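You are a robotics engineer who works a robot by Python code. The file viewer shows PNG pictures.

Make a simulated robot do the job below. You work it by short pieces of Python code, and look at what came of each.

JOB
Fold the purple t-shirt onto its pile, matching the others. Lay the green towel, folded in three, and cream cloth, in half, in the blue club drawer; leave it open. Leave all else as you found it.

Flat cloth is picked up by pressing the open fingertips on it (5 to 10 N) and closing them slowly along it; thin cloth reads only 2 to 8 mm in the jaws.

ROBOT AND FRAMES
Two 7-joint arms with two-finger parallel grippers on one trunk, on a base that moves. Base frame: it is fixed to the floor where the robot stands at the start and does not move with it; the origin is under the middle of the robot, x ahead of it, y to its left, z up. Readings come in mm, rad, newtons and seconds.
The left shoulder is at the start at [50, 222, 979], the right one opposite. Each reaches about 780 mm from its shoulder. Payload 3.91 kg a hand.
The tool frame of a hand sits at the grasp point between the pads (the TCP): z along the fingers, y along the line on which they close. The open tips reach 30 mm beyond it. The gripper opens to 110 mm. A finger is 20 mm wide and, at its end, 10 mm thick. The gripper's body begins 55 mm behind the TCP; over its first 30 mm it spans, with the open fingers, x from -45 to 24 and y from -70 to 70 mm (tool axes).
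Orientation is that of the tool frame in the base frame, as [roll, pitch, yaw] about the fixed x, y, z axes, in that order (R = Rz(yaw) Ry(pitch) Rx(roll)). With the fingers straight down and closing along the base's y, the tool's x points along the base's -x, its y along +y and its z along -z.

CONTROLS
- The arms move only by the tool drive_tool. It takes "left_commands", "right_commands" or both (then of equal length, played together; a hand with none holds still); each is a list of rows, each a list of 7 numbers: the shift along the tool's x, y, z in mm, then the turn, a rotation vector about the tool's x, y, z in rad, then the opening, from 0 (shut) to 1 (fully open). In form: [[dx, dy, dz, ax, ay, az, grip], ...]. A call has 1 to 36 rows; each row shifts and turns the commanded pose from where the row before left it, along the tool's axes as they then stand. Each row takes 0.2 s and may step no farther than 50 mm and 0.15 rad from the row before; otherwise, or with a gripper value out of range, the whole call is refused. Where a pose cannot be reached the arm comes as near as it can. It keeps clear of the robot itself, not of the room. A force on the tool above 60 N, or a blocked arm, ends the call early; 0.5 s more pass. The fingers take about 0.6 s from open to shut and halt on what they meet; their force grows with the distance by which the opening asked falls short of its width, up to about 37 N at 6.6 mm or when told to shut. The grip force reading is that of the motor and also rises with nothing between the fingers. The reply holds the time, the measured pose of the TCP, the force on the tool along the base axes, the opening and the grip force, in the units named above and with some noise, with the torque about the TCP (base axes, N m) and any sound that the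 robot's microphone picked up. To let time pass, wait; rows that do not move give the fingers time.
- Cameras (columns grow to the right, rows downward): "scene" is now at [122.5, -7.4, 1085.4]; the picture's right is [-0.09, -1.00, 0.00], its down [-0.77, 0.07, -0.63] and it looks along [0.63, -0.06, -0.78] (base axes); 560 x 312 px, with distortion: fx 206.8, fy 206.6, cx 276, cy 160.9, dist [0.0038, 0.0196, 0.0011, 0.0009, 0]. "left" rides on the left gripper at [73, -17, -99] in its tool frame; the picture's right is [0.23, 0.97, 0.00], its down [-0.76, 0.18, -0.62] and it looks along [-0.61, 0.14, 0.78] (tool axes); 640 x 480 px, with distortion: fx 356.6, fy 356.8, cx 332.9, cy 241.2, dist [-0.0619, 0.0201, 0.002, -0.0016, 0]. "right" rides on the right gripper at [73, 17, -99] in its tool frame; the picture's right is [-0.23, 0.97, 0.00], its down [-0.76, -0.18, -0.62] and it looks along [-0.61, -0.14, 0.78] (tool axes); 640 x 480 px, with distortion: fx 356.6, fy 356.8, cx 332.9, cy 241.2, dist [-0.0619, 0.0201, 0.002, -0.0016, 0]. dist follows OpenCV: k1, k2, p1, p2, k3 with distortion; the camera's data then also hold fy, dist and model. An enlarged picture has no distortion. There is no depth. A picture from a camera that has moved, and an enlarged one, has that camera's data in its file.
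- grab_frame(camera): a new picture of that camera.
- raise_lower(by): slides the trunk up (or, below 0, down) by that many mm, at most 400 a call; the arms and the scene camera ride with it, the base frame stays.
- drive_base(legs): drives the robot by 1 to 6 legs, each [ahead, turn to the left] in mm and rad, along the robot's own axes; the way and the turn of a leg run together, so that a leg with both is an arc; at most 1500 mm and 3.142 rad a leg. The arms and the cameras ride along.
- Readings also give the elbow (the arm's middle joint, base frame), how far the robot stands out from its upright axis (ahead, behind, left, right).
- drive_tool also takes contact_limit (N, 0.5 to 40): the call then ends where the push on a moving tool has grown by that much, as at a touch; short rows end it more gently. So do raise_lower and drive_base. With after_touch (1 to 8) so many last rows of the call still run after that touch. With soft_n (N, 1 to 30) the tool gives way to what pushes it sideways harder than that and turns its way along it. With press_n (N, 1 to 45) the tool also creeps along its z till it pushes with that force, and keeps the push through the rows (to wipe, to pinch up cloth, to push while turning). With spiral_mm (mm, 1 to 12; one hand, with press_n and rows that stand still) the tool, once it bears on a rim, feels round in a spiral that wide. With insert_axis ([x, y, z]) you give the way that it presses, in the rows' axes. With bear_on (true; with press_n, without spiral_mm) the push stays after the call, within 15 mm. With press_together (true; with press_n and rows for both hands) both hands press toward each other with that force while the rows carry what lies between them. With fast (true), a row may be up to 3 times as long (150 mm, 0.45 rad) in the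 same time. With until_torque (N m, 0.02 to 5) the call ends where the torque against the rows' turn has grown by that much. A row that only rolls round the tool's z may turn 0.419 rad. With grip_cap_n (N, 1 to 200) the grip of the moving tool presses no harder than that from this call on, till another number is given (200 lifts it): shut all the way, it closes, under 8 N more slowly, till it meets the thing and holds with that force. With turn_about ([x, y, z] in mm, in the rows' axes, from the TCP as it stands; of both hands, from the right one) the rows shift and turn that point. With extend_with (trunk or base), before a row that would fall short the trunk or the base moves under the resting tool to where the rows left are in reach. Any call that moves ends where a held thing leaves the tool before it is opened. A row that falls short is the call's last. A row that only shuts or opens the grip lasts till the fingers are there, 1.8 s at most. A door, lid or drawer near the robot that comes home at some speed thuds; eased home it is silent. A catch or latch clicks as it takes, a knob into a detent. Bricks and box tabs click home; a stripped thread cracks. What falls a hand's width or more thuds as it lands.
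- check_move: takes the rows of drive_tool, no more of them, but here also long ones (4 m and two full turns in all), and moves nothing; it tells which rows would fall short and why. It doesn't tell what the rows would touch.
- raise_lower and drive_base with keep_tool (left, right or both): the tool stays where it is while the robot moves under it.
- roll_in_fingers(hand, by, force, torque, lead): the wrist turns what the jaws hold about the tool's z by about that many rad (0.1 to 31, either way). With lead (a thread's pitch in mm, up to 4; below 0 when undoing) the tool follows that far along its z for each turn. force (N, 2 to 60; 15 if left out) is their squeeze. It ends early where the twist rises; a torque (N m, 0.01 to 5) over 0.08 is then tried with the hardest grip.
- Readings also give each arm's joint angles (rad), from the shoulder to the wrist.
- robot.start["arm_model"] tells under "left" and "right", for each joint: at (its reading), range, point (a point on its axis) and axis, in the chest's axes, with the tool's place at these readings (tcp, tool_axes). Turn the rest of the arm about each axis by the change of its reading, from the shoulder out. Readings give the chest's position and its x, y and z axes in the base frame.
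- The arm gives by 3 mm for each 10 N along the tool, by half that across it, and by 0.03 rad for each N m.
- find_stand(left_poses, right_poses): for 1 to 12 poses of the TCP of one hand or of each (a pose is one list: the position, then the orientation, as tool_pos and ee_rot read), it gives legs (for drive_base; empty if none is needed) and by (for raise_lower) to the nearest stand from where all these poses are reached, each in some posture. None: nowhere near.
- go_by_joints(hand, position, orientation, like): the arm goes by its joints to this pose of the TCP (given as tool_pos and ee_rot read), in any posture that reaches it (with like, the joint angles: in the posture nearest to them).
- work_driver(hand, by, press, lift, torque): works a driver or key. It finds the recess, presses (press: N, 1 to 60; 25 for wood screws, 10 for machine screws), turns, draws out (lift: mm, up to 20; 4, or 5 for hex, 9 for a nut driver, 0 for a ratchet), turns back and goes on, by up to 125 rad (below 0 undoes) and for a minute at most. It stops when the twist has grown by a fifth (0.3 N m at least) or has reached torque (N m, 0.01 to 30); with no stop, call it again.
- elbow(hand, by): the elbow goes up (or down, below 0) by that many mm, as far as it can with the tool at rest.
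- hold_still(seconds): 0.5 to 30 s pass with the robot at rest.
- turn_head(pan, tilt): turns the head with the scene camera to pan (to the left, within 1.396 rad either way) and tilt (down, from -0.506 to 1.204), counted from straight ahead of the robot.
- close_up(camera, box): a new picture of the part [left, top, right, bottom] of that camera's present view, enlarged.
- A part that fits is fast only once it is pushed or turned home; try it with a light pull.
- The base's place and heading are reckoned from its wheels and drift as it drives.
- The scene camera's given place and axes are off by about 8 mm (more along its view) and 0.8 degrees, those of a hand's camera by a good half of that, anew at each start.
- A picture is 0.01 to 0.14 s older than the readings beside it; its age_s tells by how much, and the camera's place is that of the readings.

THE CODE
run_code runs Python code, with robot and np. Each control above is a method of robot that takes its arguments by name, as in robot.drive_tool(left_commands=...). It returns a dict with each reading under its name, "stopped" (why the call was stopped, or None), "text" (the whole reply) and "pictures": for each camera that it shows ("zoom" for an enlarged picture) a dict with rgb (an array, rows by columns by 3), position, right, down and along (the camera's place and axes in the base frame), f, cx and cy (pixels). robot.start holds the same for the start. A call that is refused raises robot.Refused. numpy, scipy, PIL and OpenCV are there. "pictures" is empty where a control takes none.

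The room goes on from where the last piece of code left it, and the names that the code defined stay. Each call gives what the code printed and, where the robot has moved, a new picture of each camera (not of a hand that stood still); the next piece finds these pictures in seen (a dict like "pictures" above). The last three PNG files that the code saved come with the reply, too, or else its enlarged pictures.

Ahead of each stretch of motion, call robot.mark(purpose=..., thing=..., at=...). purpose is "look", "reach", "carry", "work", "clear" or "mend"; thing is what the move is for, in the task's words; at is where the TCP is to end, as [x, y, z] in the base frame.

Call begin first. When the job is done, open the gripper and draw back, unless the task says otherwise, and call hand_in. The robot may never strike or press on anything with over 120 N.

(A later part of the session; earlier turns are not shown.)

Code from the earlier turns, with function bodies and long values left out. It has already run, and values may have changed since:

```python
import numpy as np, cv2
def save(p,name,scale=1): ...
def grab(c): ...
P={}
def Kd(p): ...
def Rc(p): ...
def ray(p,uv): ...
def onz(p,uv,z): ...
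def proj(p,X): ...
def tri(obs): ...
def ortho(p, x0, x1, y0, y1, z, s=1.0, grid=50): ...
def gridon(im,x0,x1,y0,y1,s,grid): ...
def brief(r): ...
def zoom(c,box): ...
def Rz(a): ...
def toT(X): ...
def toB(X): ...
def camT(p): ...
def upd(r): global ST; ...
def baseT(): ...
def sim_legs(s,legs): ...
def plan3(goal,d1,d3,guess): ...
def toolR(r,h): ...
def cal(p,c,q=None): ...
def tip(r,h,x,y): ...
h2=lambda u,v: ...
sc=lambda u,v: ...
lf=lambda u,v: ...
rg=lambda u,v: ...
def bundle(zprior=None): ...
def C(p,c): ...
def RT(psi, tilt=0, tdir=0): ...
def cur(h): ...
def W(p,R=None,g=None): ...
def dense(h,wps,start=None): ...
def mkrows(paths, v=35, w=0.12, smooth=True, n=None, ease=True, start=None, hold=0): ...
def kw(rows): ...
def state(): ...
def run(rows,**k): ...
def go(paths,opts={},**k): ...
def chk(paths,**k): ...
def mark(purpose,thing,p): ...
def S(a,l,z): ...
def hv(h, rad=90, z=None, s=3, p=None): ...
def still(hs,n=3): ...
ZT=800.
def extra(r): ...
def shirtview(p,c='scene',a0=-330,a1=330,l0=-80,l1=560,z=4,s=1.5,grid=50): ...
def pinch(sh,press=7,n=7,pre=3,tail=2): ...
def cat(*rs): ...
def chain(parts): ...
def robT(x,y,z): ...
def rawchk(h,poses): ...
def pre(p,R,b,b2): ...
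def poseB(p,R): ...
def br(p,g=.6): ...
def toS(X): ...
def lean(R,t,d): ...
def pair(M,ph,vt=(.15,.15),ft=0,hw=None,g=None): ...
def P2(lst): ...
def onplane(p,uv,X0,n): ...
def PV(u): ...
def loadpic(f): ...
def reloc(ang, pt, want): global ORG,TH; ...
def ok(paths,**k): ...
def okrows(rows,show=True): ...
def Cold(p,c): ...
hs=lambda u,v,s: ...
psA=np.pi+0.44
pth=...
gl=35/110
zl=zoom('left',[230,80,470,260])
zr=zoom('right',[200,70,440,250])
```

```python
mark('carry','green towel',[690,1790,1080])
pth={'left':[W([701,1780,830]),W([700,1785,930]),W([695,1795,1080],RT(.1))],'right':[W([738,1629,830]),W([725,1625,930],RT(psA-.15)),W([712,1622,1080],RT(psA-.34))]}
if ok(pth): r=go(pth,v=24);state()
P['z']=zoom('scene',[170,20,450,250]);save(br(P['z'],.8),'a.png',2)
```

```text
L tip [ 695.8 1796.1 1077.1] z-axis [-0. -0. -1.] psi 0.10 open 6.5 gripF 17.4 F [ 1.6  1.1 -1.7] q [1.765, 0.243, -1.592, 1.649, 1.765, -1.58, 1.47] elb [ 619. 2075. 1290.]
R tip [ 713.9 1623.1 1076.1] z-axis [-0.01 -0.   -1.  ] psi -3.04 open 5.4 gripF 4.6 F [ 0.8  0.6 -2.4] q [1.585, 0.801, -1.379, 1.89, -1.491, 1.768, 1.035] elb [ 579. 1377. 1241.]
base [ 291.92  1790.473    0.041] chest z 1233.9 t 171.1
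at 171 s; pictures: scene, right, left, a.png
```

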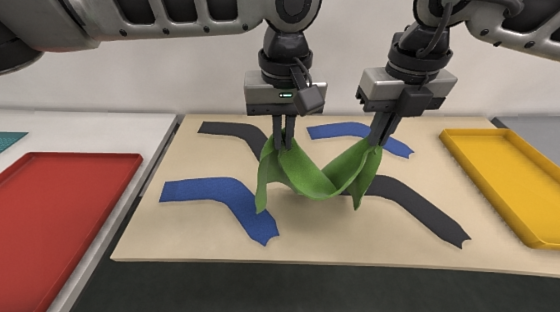

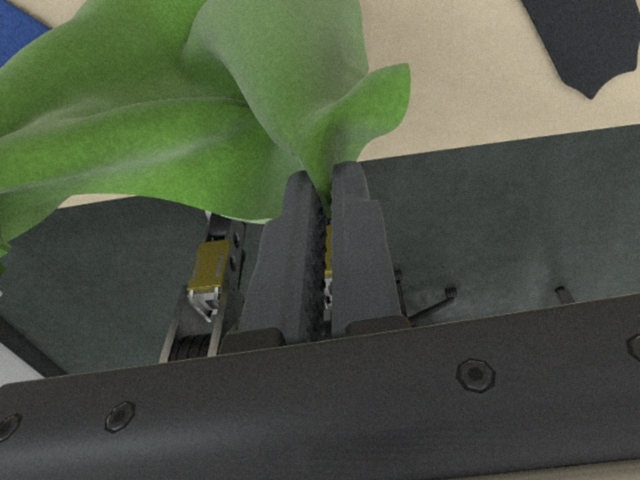

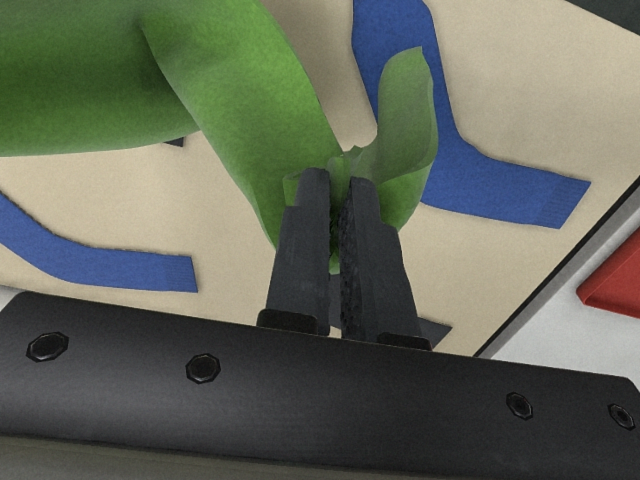

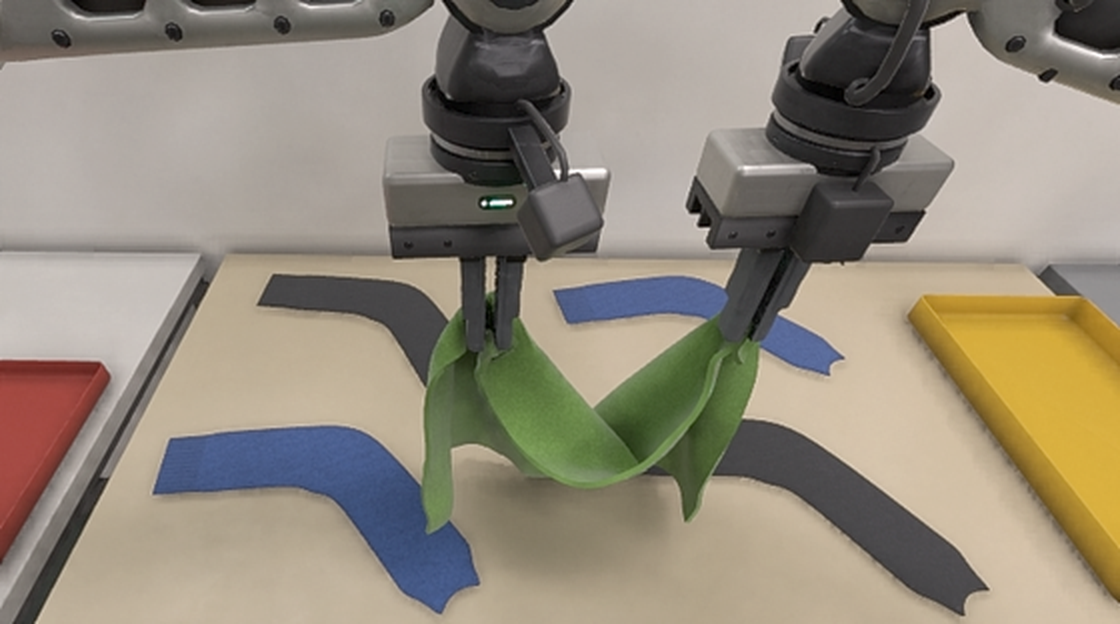

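```python
cs=C(P['z'],'scene');cl=C(seen['left'],'left');cr=C(seen['right'],'right')
print('low left corner',tri([(cs,h2(430,532)),(cl,(421,47))]))
pts=[(487,352),(480,385),(500,440),(540,475),(585,486),(640,470),(690,425),(712,375),(730,345)]
for u0 in(700,680,660):
    X=onplane(cs,[h2(*p) for p in pts],[u0,1700,1000],np.array([1,0,0.]));print(u0,np.linalg.norm(np.diff(X,axis=0),axis=1).sum(),X[4])
print(onplane(cs,[h2(690,520)],[720,1700,1000],np.array([1,0,0.])))
print('sag',tri([(cs,h2(600,484)),(cr,(110,197))]))
```

```text
low left corner (array([ 650.146, 1847.352,  890.845]), [np.float64(5.41200580685264), np.float64(5.412005806852637)])
700 429.5486651982692 [ 700.    1703.672  890.853]
680 398.62503096922046 [ 680.    1710.385  923.401]
660 367.7013967401722 [ 660.    1717.097  955.949]
[[ 720.    1576.857  798.842]]
sag (array([ 662.518, 1738.37 , 1000.583]), [np.float64(34.54260139403662), np.float64(34.54260139403693)])
at 171 s; pictures: none, as the robot has not moved
```

```python
pth={'left':[W([690,1915,1150],RT(.04))],'right':[W([702,1615,1150],RT(np.pi+.04))]}
if ok(pth): r=go(pth,v=18);state()
P['z']=zoom('scene',[110,20,450,250]);save(br(P['z'],.8),'a.png',2)
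```

```text
L tip [ 690.5 1915.6 1149.3] z-axis [-0. -0. -1.] psi 0.04 open 6.5 gripF 17.9 F [ 1.2 -1.4  0.3] q [1.871, 0.599, -1.487, 1.805, 1.876, -1.754, 1.244] elb [ 573. 2173. 1311.]
R tip [ 702.3 1614.2 1150.3] z-axis [-0.  0. -1.] psi -3.10 open 5.4 gripF 4.1 F [ 1.3  0.6 -1.1] q [1.834, 0.822, -1.436, 1.868, -1.295, 1.826, 1.087] elb [ 567. 1371. 1292.]
base [ 291.92  1790.473    0.041] chest z 1233.1 t 177.2
at 177 s; pictures: scene, right, left, a.png
```

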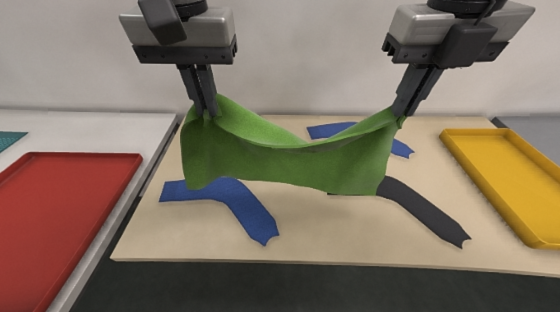

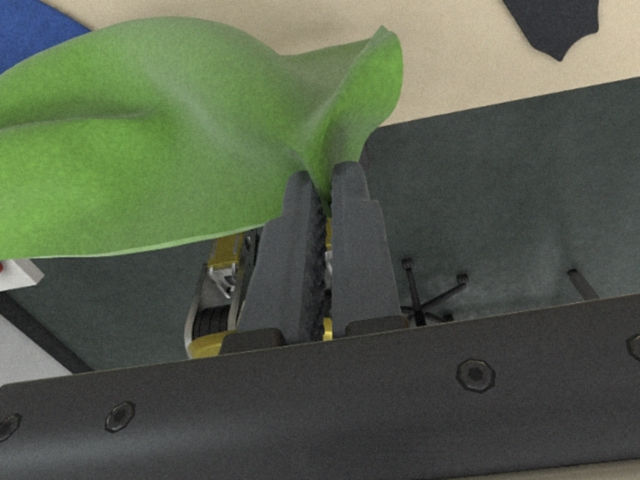

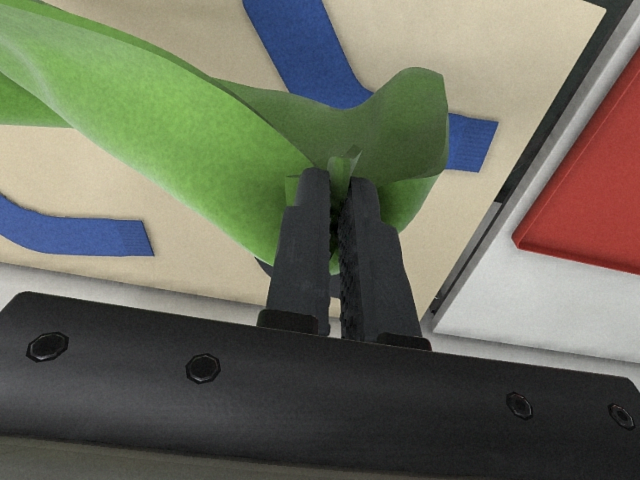

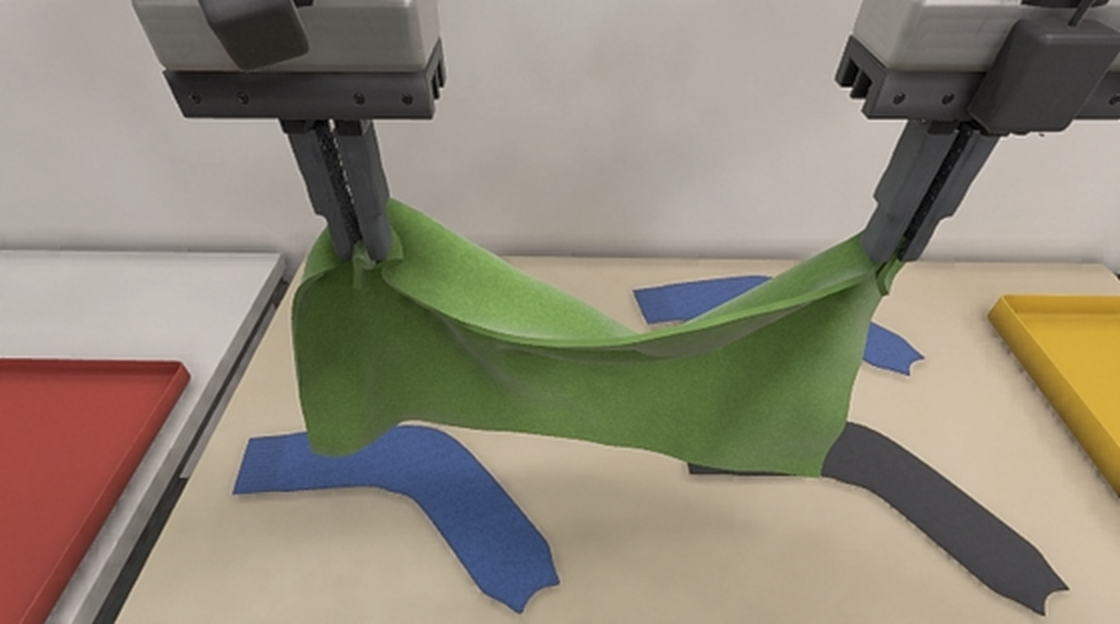

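```python
reloc(0.028,[579,1790],[553,1790]);print(baseT())
b=baseT();hd=b[2]
pth={'left':[W(robT(400,167,1150),RT(hd))],'right':[W(robT(400,-167,1150),RT(hd+np.pi))]}
mark('carry','green towel',[650,620,1150])
if ok(pth): r=go(pth,v=15);state()
L,path=plan3(np.array([245,625,0.0]),-230,160,[-1.55,1200])
print(L,path[::6])
P['z']=zoom('scene',[110,20,450,250]);save(br(P['z'],.8),'a.png',2)
```

```text
[ 266.046 1798.51     0.013]
L tip [ 663.6 1970.5 1149.8] z-axis [-0. -0. -1.] psi 0.02 open 6.5 gripF 16.7 F [ 0.4 -0.2 -1.4] q [1.881, 0.778, -1.492, 1.874, 1.878, -1.782, 1.147] elb [ 527. 2215. 1303.]
R tip [ 668.4 1637.6 1149.5] z-axis [-0.  0. -1.] psi -3.13 open 5.4 gripF 4.3 F [ 1.7 -0.1 -1.3] q [1.833, 0.75, -1.435, 1.864, -1.288, 1.81, 1.157] elb [ 543. 1388. 1295.]
base [ 266.046 1798.51     0.013] chest z 1232.8 t 179.1
[[-230.0, -1.5634], [1216.8, 0.0], [160.0, 1.5504]] [[ 254.55  1798.81    -0.065]
 [ 189.211 1818.999   -0.534]
 [ 140.054 1866.541   -1.003]
 [ 117.695 1931.169   -1.472]
 [ 123.215 1638.512   -1.55 ]
 [ 130.66  1273.548   -1.55 ]
 [ 138.105  908.584   -1.55 ]
 [ 145.091  702.374   -1.318]
 [ 167.295  660.292   -0.853]
 [ 206.015  632.64    -0.388]]
at 179 s; pictures: scene, right, left, a.png
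```

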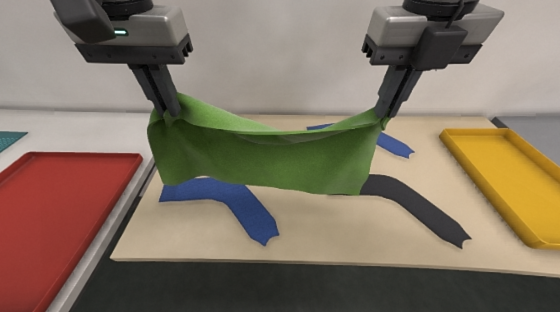

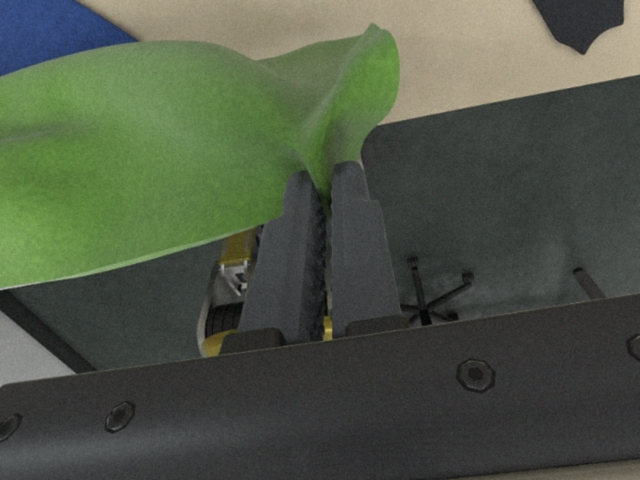

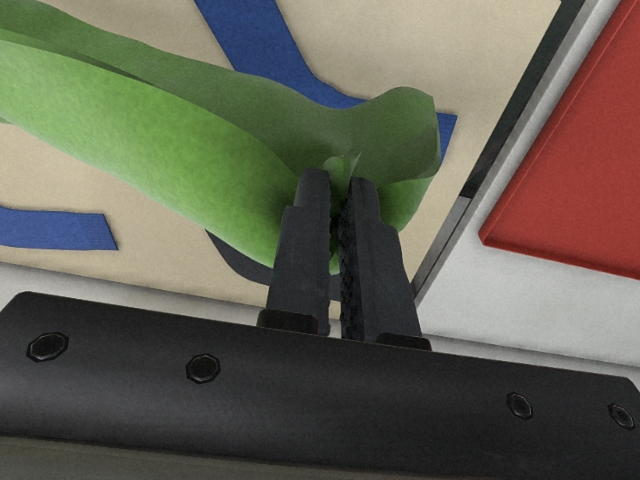

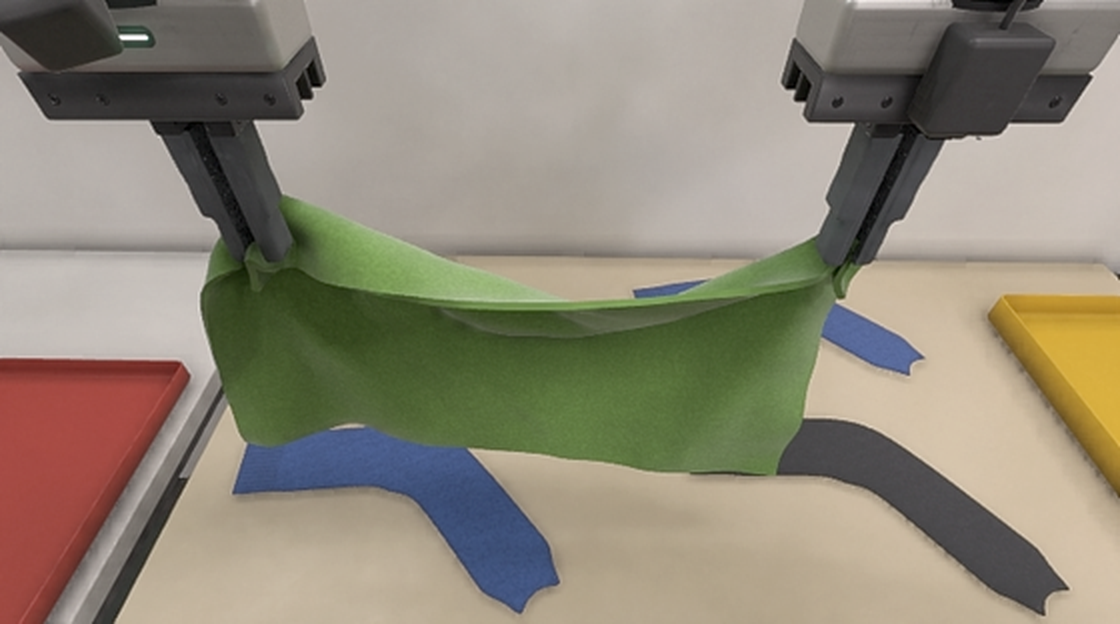

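```python
r=upd(robot.drive_base(legs=L));extra(r);state()
P['s14']=grab('scene');save(ortho(C(P['s14'],'scene'),350,1200,-100,1150,ZT,1.0,50),'a.png')
```

```text
> cut short: leg 1
L tip [ 681.   827.6 1150.4] z-axis [ 0.  0. -1.] psi 0.04 open 5.0 gripF 37.3 F [ 1.   0.8 -1.2] q [1.881, 0.78, -1.489, 1.88, 1.874, -1.784, 1.152] elb [ 538. 1070. 1303.]
R tip [ 695.   494.  1149.8] z-axis [-0. -0. -1.] psi -3.10 open 3.6 gripF 36.6 F [ 0.4  0.1 -1.3] q [1.833, 0.752, -1.433, 1.862, -1.286, 1.813, 1.155] elb [ 576.  242. 1295.]
base [290.808 640.887   0.035] chest z 1232.8 t 193.8
at 194 s; pictures: scene, right, left, a.png
```

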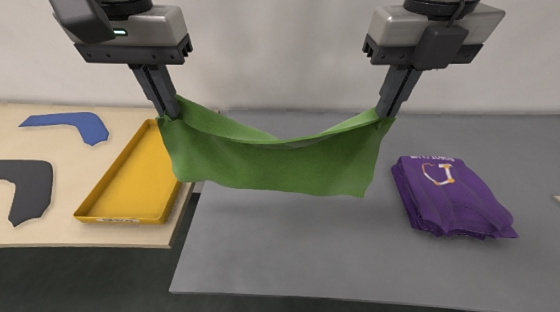

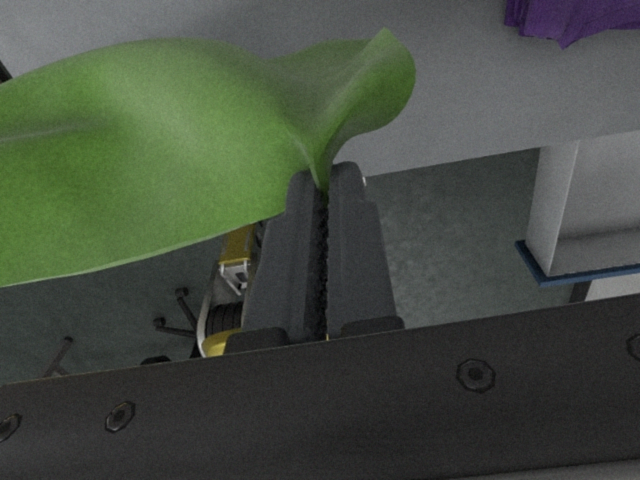

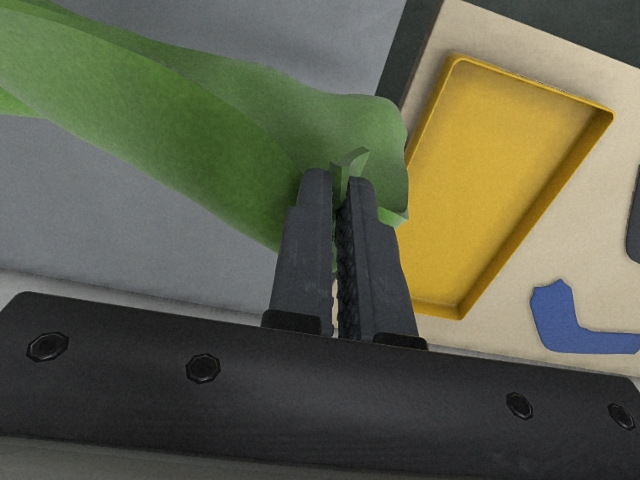

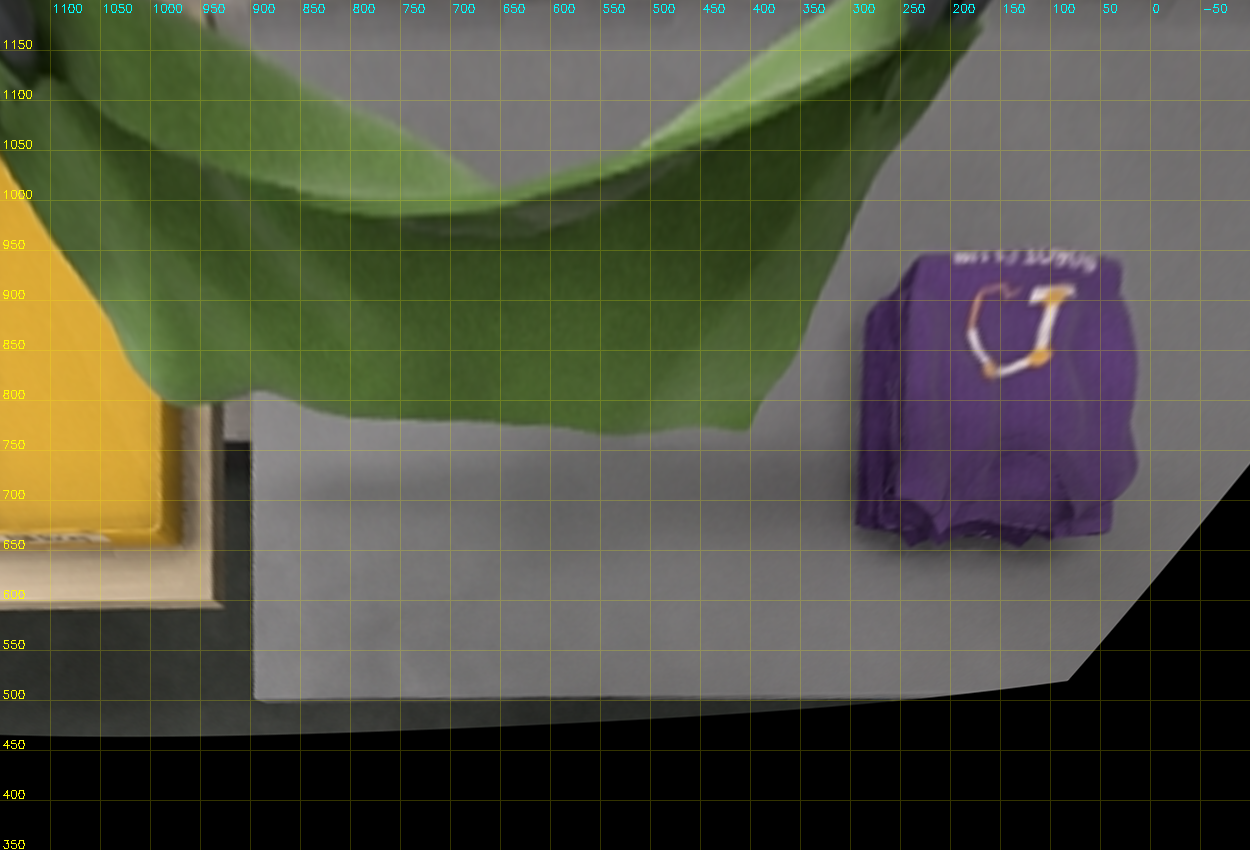

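```python
print(r['text'])
zl=zoom('left',[230,80,470,260]);zr=zoom('right',[200,70,440,250])
save(np.hstack([br(zl,.7),br(zr,.7)]),'a.png')
e=onz(C(P['s14'],'scene'),[(169,291),(420,303.5)],ZT);print(e)
```

```text
t: 193.8
left_tool_pos: [526.7, 971.8, 1180.4]
left_ee_rot: [-3.142, 0.004, -2.831]
left_contact_force: [0.8, 1.0, -1.2]
left_moment: [-0.18, -0.07, -0.11]
left_opening: 5.0
left_finger_force: 37.3
left_joint angles: [1.881, 0.78, -1.489, 1.88, 1.874, -1.784, 1.152]
left_elbow: [325.0, 1168.0, 1303.0]
right_tool_pos: [628.0, 653.7, 1179.8]
right_ee_rot: [-3.142, 0.002, 0.305]
right_contact_force: [0.4, 0.2, -1.3]
right_moment: [-0.18, 0.0, 0.01]
right_opening: 3.6
right_finger_force: 36.6
right_joint angles: [1.833, 0.752, -1.433, 1.862, -1.286, 1.813, 1.155]
right_elbow: [579.0, 379.0, 1295.0]
trunk travel left (down, up): [-475.0, 8.0]
robot x, y, heading: [199.4, 689.1, 0.301]
stands out: [500.0, 290.0, 480.0, 470.0]
chest position: [196.5, 690.6, 1232.8]
chest axes: [[0.9548, 0.2973, 0.0002], [-0.2973, 0.9548, 0.0001], [-0.0001, -0.0001, 1.0]]
head pan, tilt: [0.0, 0.848]
cut short: leg 1
[[501.173 893.999 800.   ]
 [504.967 345.964 800.   ]]
at 196 s; pictures: a.png
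```

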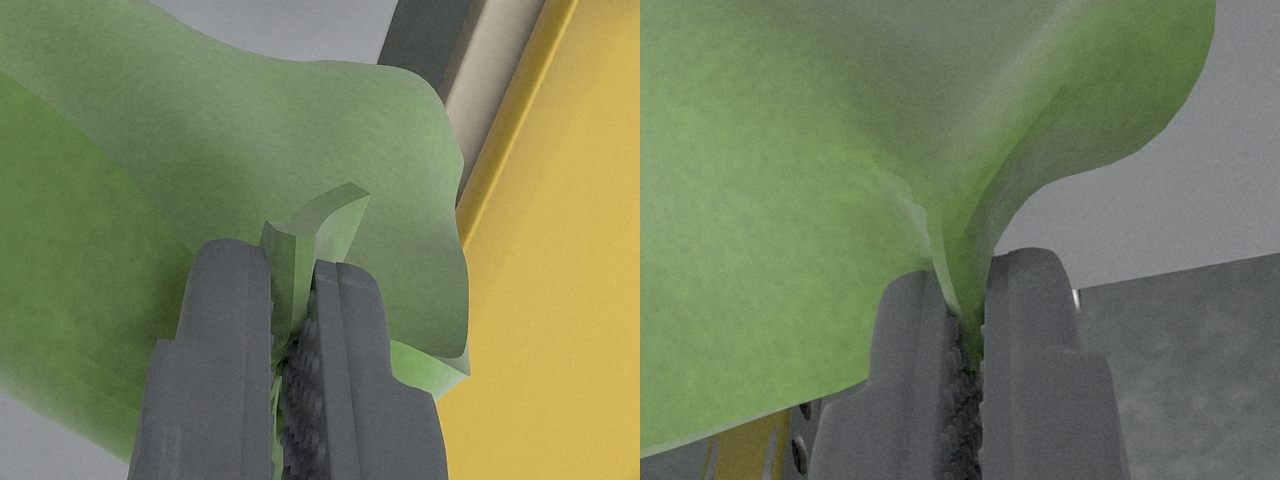

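```python
reloc(0.007,[501,894],[460,890]);state()
VC=612;hw=170
def two(u,z,vc=None,hw_=None,g=None):
    vc=VC if vc is None else vc;w=hw_ or hw
    return {'left':W([u,vc+w,z],RT(0),g),'right':W([u,vc-w,z],RT(np.pi),g)}
pth=P2([two(770,1130),two(800,1085),two(745,1020),two(660,935),two(575,858),two(530,822),two(512,812)])
mark('carry','green towel',[512,VC+hw,812])
if ok(pth): r=go(pth,v=28);state()
P['s15']=grab('scene');save(ortho(C(P['s15'],'scene'),400,950,250,950,ZT+3,1.5,50),'a.png')
```

```text
L tip [ 639.6  822.4 1150.4] z-axis [ 0.  0. -1.] psi 0.04 open 5.0 gripF 37.3 F [ 1.   0.7 -1.2] q [1.881, 0.78, -1.489, 1.88, 1.874, -1.784, 1.152] elb [ 498. 1066. 1303.]
R tip [ 651.2  488.7 1149.8] z-axis [-0. -0. -1.] psi -3.11 open 3.6 gripF 36.6 F [ 0.4  0.1 -1.3] q [1.833, 0.752, -1.433, 1.862, -1.286, 1.813, 1.155] elb [ 530.  237. 1295.]
base [248.041 638.365   0.028] chest z 1232.8 t 193.8
L tip [511.6 782.2 811.9] z-axis [ 0.  0. -1.] psi 0.00 open 5.0 gripF 36.8 F [ 1.2  0.7 -0.4] q [1.189, 0.712, -1.967, 2.164, 0.934, -1.239, 1.599] elb [ 501. 1051. 1137.]
R tip [511.9 442.2 811.9] z-axis [ 0.  0. -1.] psi 3.14 open 3.6 gripF 37.1 F [ 1.4 -1.2 -0.7] q [1.126, 1.007, -1.929, 2.241, -2.258, 1.187, 1.447] elb [ 464.  183. 1151.]
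base [248.138 638.338   0.028] chest z 1232.5 t 201.4
at 202 s; pictures: scene, right, left, a.png
```

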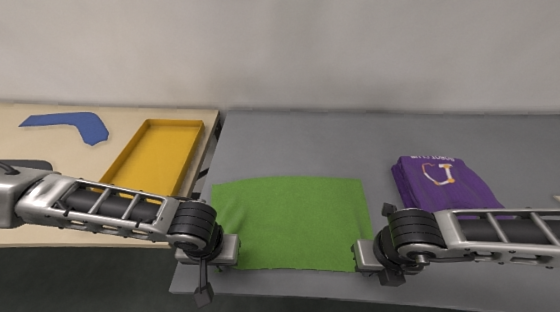

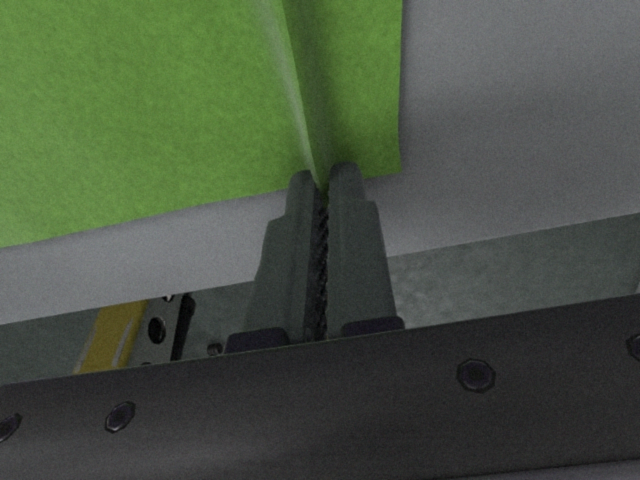

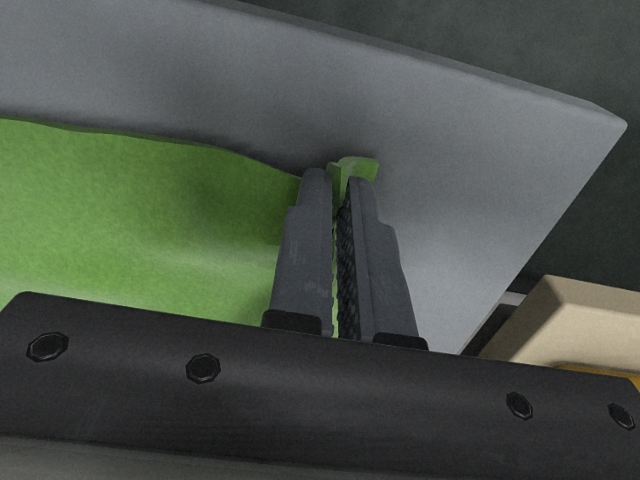

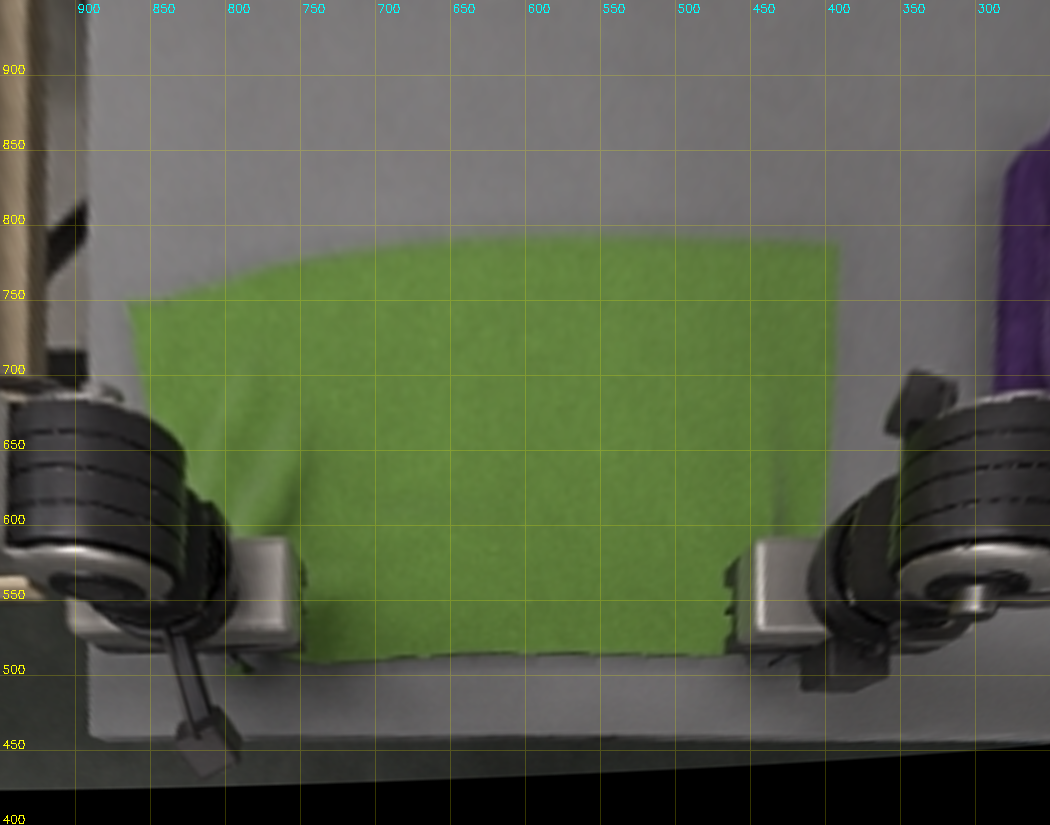

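```python
g3=42/110
parts=[({'left':[W([514,790,807])],'right':[W([512,442,807])]},dict(n=1)),
({'left':[W([516,815,807],None,.4)],'right':[W([512,428,807],None,.3)]},dict(n=3)),
({'left':[W([516,822,850]),W([520,700,890],None,g3),W([526,542,850],None,g3)],'right':[W([520,425,850]),W([680,460,890],None,g3),W([778,542,850],None,g3)]},dict(v=35))]
rows=chain(parts)
if okrows(rows):
    mark('reach','green towel',[526,542,850]);r=run(rows);state()
    save(np.hstack([hv('left',z=804,rad=170,s=1.7),hv('right',z=804,rad=170,s=1.7)]),'a.png')
    P['s15']=grab('scene');save(ortho(C(P['s15'],'scene'),400,950,250,950,ZT+3,1.5,50),'b.png')
```

```text
L tip [525.9 541.  849.8] z-axis [-0.  0. -1.] psi 0.00 open 43.9 gripF 0.0 F [-0.8  1.6 -0.6] q [1.206, -0.105, -1.805, 1.62, 1.196, -1.41, 1.775] elb [ 564.  822. 1124.]
R tip [777.7 543.2 850. ] z-axis [ 0.  0. -1.] psi 3.14 open 40.0 gripF 0.0 F [ 0.  -0.6 -0.3] q [1.306, 0.335, -1.688, 1.122, -1.712, 1.279, 0.85] elb [ 581.  349. 1155.]
base [248.041 638.365   0.028] chest z 1232.6 t 205.4
at 205 s; pictures: scene, right, left, a.png, b.png
```

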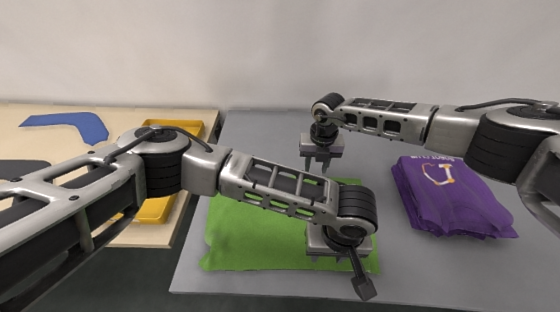

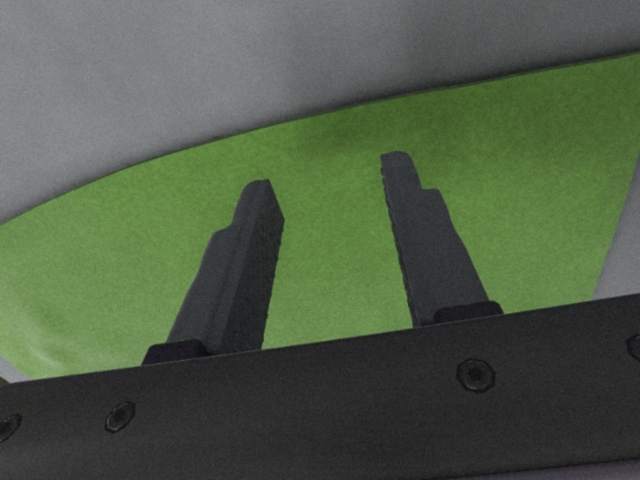

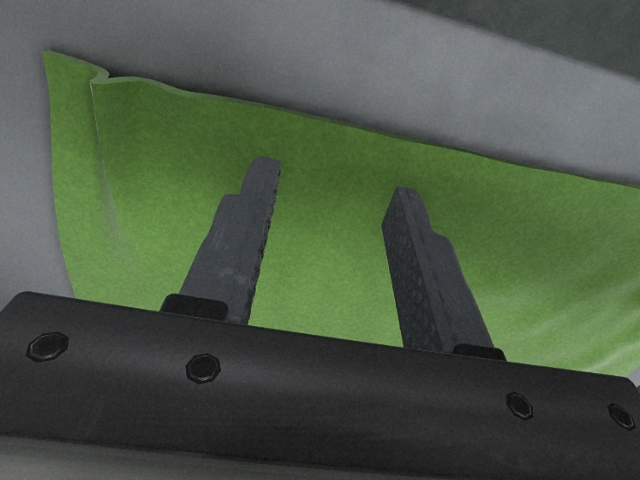

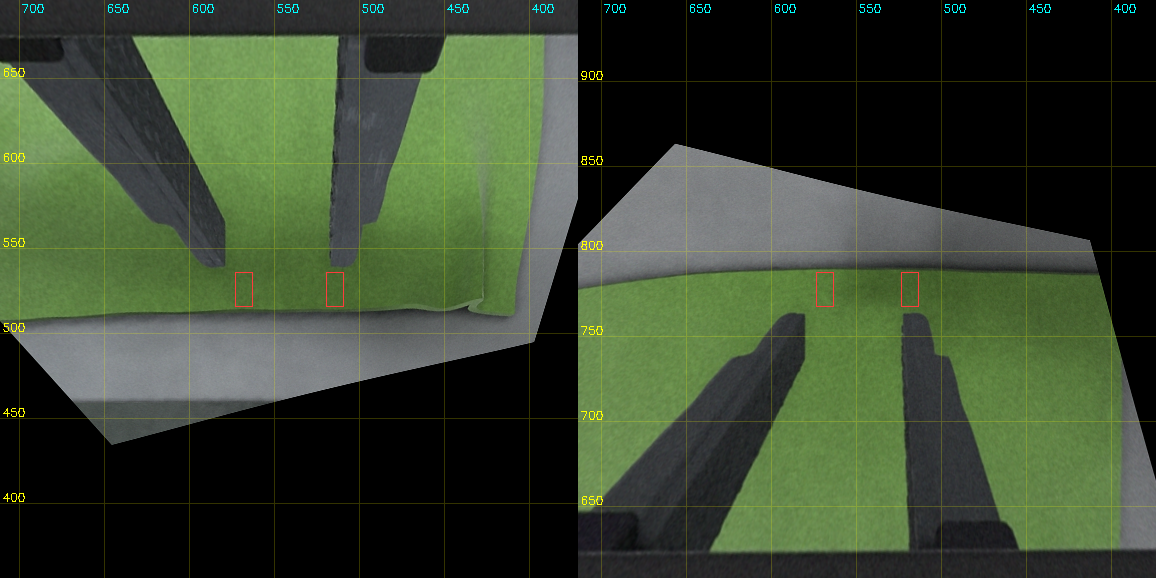

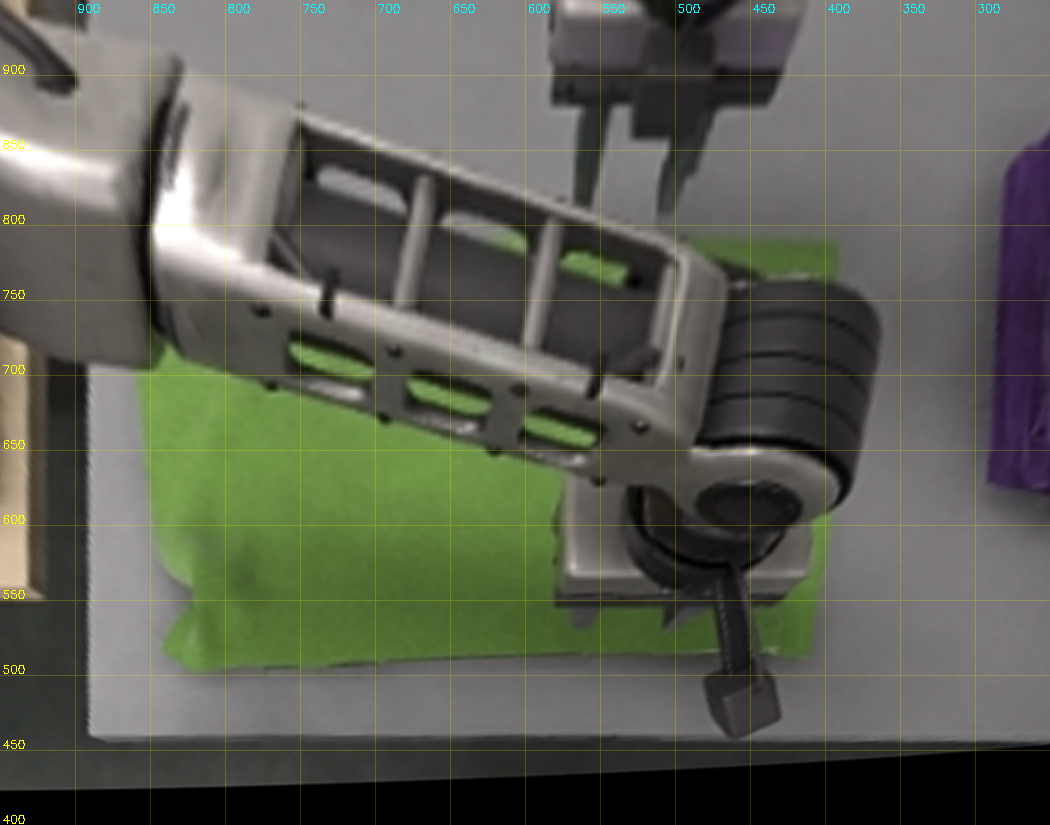

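```python
g3=50/110
mark('reach','green towel',[528,542,803])
r=go({'left':[W([528,541,810],None,g3)],'right':[W([775,544,810],None,g3)]},v=16)
r=run(still(['left','right'],4),press_n=7)
r=pinch({'left':[0,0,0],'right':[0,0,0]},n=9,pre=3,tail=3);state()
zl=zoom('left',[230,80,470,260]);zr=zoom('right',[200,70,440,250])
save(np.hstack([br(zl,.7),br(zr,.7)]),'a.png')
```

```text
> left_mean force: [1.19, 0.44, 2.49]
   > right_mean force: [1.02, -0.93, 1.01]
   > left_mean force: [0.75, -0.24, 6.88]
   > right_mean force: [1.3, -0.69, 6.81]
L tip [527.6 540.7 803.8] z-axis [ 0.   -0.01 -1.  ] psi -0.00 open 4.0 gripF 36.6 F [ 1.8 -1.3  6.9] q [1.119, -0.113, -1.864, 1.522, 1.115, -1.33, 1.726] elb [ 553.  820. 1099.]
R tip [775.9 543.5 803.5] z-axis [ 0.01  0.   -1.  ] psi 3.14 open 4.0 gripF 37.3 F [ 0.8 -1.2  7.8] q [1.222, 0.286, -1.707, 1.011, -1.744, 1.194, 0.813] elb [ 577.  363. 1131.]
base [248.041 638.365   0.028] chest z 1232.6 t 213.4
at 213 s; pictures: scene, right, left, a.png
```

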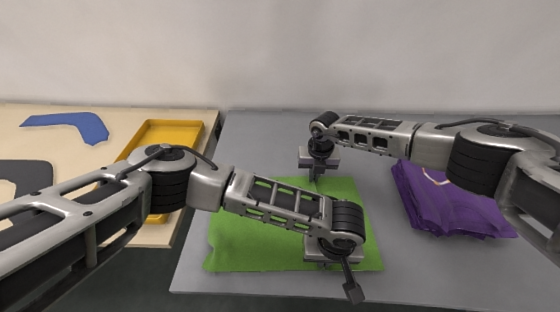

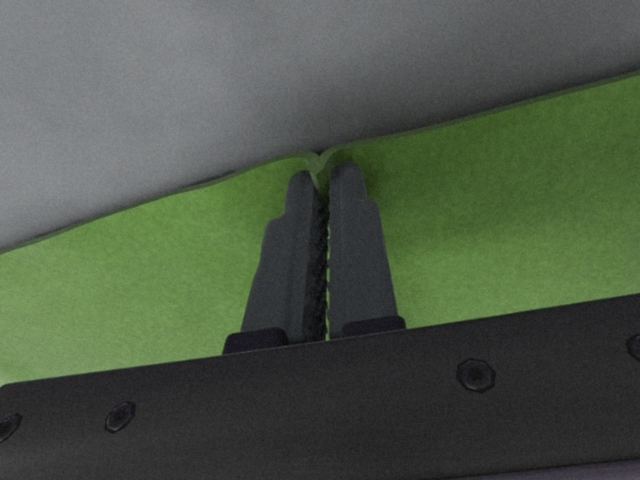

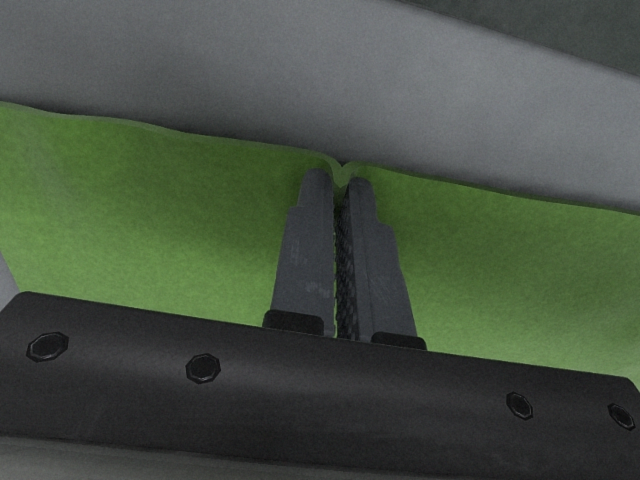

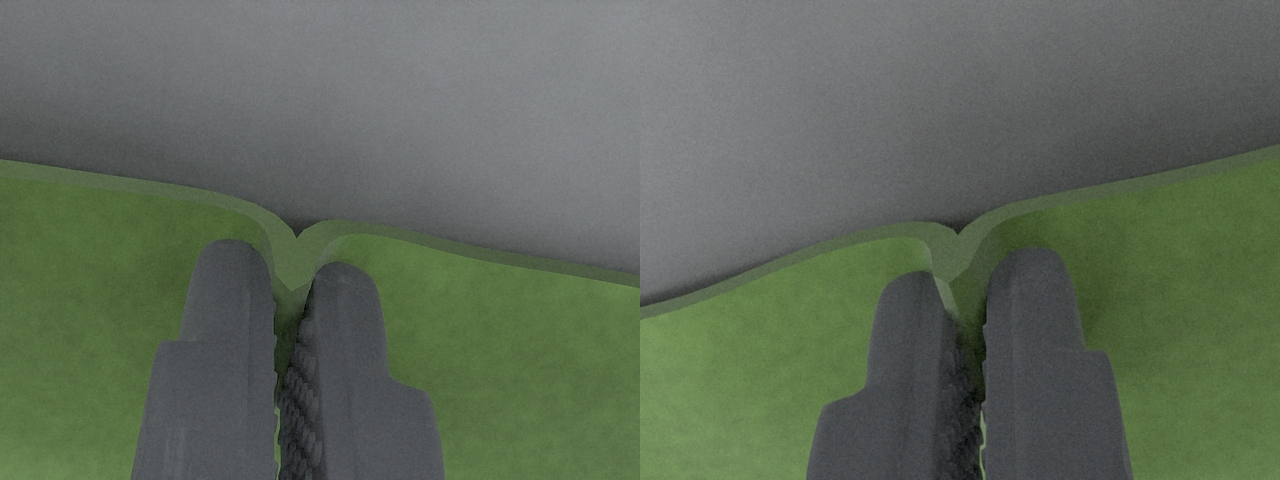

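```python
pl,_,_=cur('left');pr,_,_=cur('right');M0=(pl+pr)/2;HW=np.linalg.norm((pl-pr)[:2])/2;print(M0,HW)
mark('carry','green towel',M0+[0,60,340])
pth=P2([pair(M0+[0,0,20],np.pi/2,(0,0)),pair(M0+[0,10,150],np.pi/2,(0,0)),pair(M0+[0,60,330],np.pi/2,(0,0))])
if ok(pth): r=go(pth,v=22);state()
zl=zoom('left',[230,80,470,260]);zr=zoom('right',[200,70,440,250])
save(np.hstack([br(zl,.7),br(zr,.7)]),'a.png')
```

```text
[651.743 542.1   803.651] 124.18410499505691
L tip [ 529.6  601.4 1130.5] z-axis [-0.  0. -1.] psi 0.00 open 4.0 gripF 36.6 F [-0.3 -0.7 -0.9] q [1.805, 0.096, -1.368, 1.888, 1.868, -1.709, 1.812] elb [ 578.  881. 1306.]
R tip [ 777.3  602.7 1130. ] z-axis [-0. -0. -1.] psi -3.14 open 4.0 gripF 37.0 F [-0.1 -0.3 -0.7] q [1.765, 0.199, -1.487, 1.079, -1.457, 1.772, 0.925] elb [ 593.  390. 1292.]
base [248.138 638.338   0.028] chest z 1233.0 t 217.5
at 218 s; pictures: scene, right, left, a.png
```

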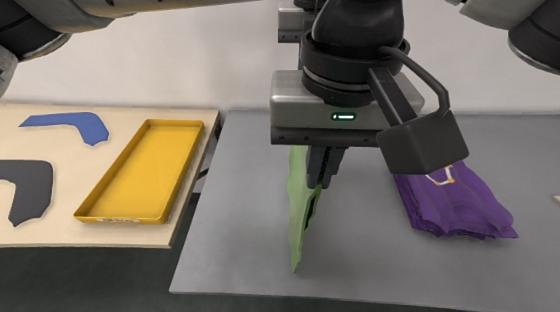

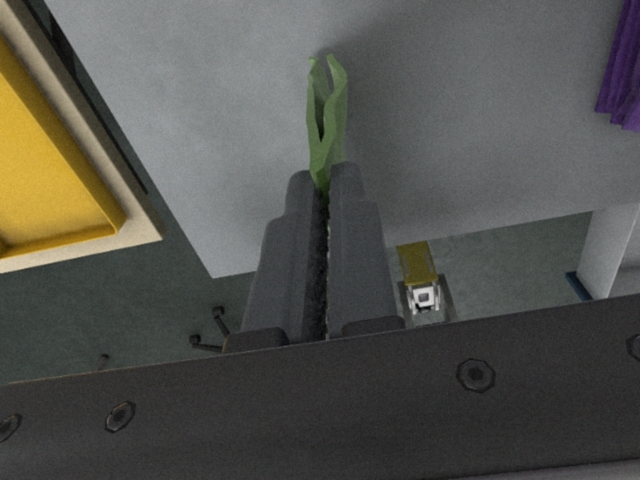

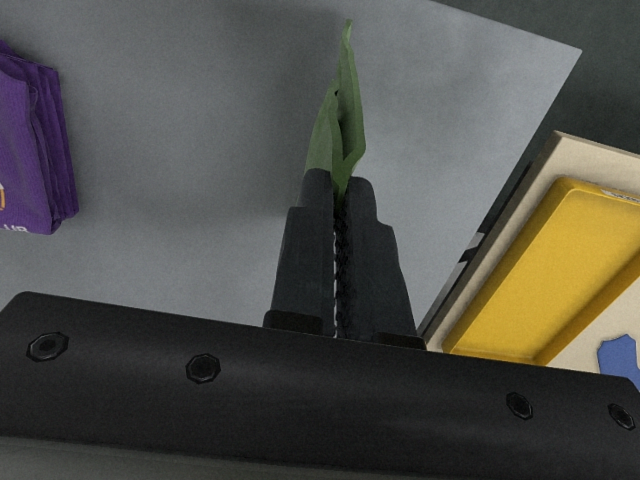

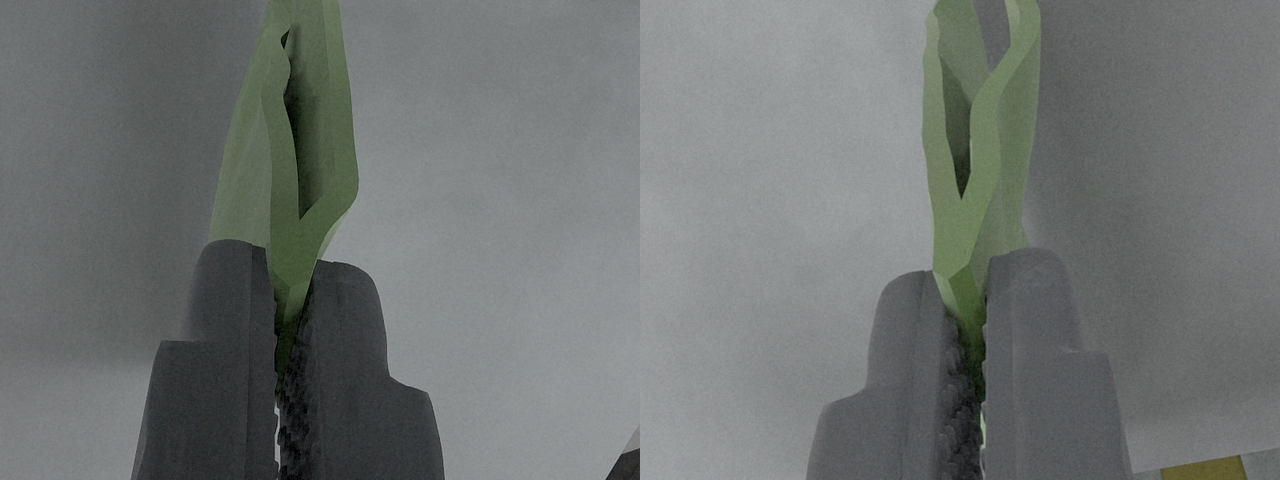

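```python
hd=baseT()[2]
pth=P2([pair([655,615,1170],1.0,(0.02,0.02)),pair(robT(400,0,1185),hd,(0.03,0.03))])
mark('carry','green towel',[230,90,1185])
if ok(pth,w=.1): r=go(pth,w=.1);state()
L,path=plan3(np.array([-175,115,0.0]),-500,30,[1.3,-300])
print(L,path[::5])
print('min dist to drawer corner',np.linalg.norm(path[:,:2]-[118,160],axis=1).min())
P['z']=zoom('scene',[150,20,410,290]);save(br(P['z'],.8),'a.png',1.5)
```

```text
L tip [ 644.5  773.  1185.6] z-axis [ 0.   -0.03 -1.  ] psi -1.54 open 4.0 gripF 36.9 F [-1.1  0.7 -2.6] q [1.93, 0.618, -1.445, 1.761, 1.941, -1.808, -0.36] elb [ 522. 1027. 1324.]
R tip [ 650.3  525.9 1184.4] z-axis [-0.    0.03 -1.  ] psi 1.60 open 4.0 gripF 37.1 F [2.3 0.1 0.5] q [2.063, 0.642, -1.62, 1.772, -1.119, 1.707, 2.73] elb [ 528.  265. 1350.]
base [248.041 638.365   0.028] chest z 1232.4 t 221.8
[[-500.0, 1.2569], [-265.4, 0.0], [30.0, -1.2849]] [[ 223.085  636.88     0.091]
 [ 102.386  606.323    0.405]
 [  -2.958  539.957    0.719]
 [ -82.632  444.28     1.034]
 [-126.282  340.126    1.285]
 [-144.994  276.469    1.285]
 [-163.706  212.812    1.285]
 [-182.418  149.156    1.285]
 [-196.918   99.655    1.221]
 [-193.267  106.171    0.899]
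 [-187.745  111.201    0.578]
 [-180.918  114.23     0.257]]
min dist to drawer corner 285.17391554420846
at 222 s; pictures: scene, right, left, a.png
```

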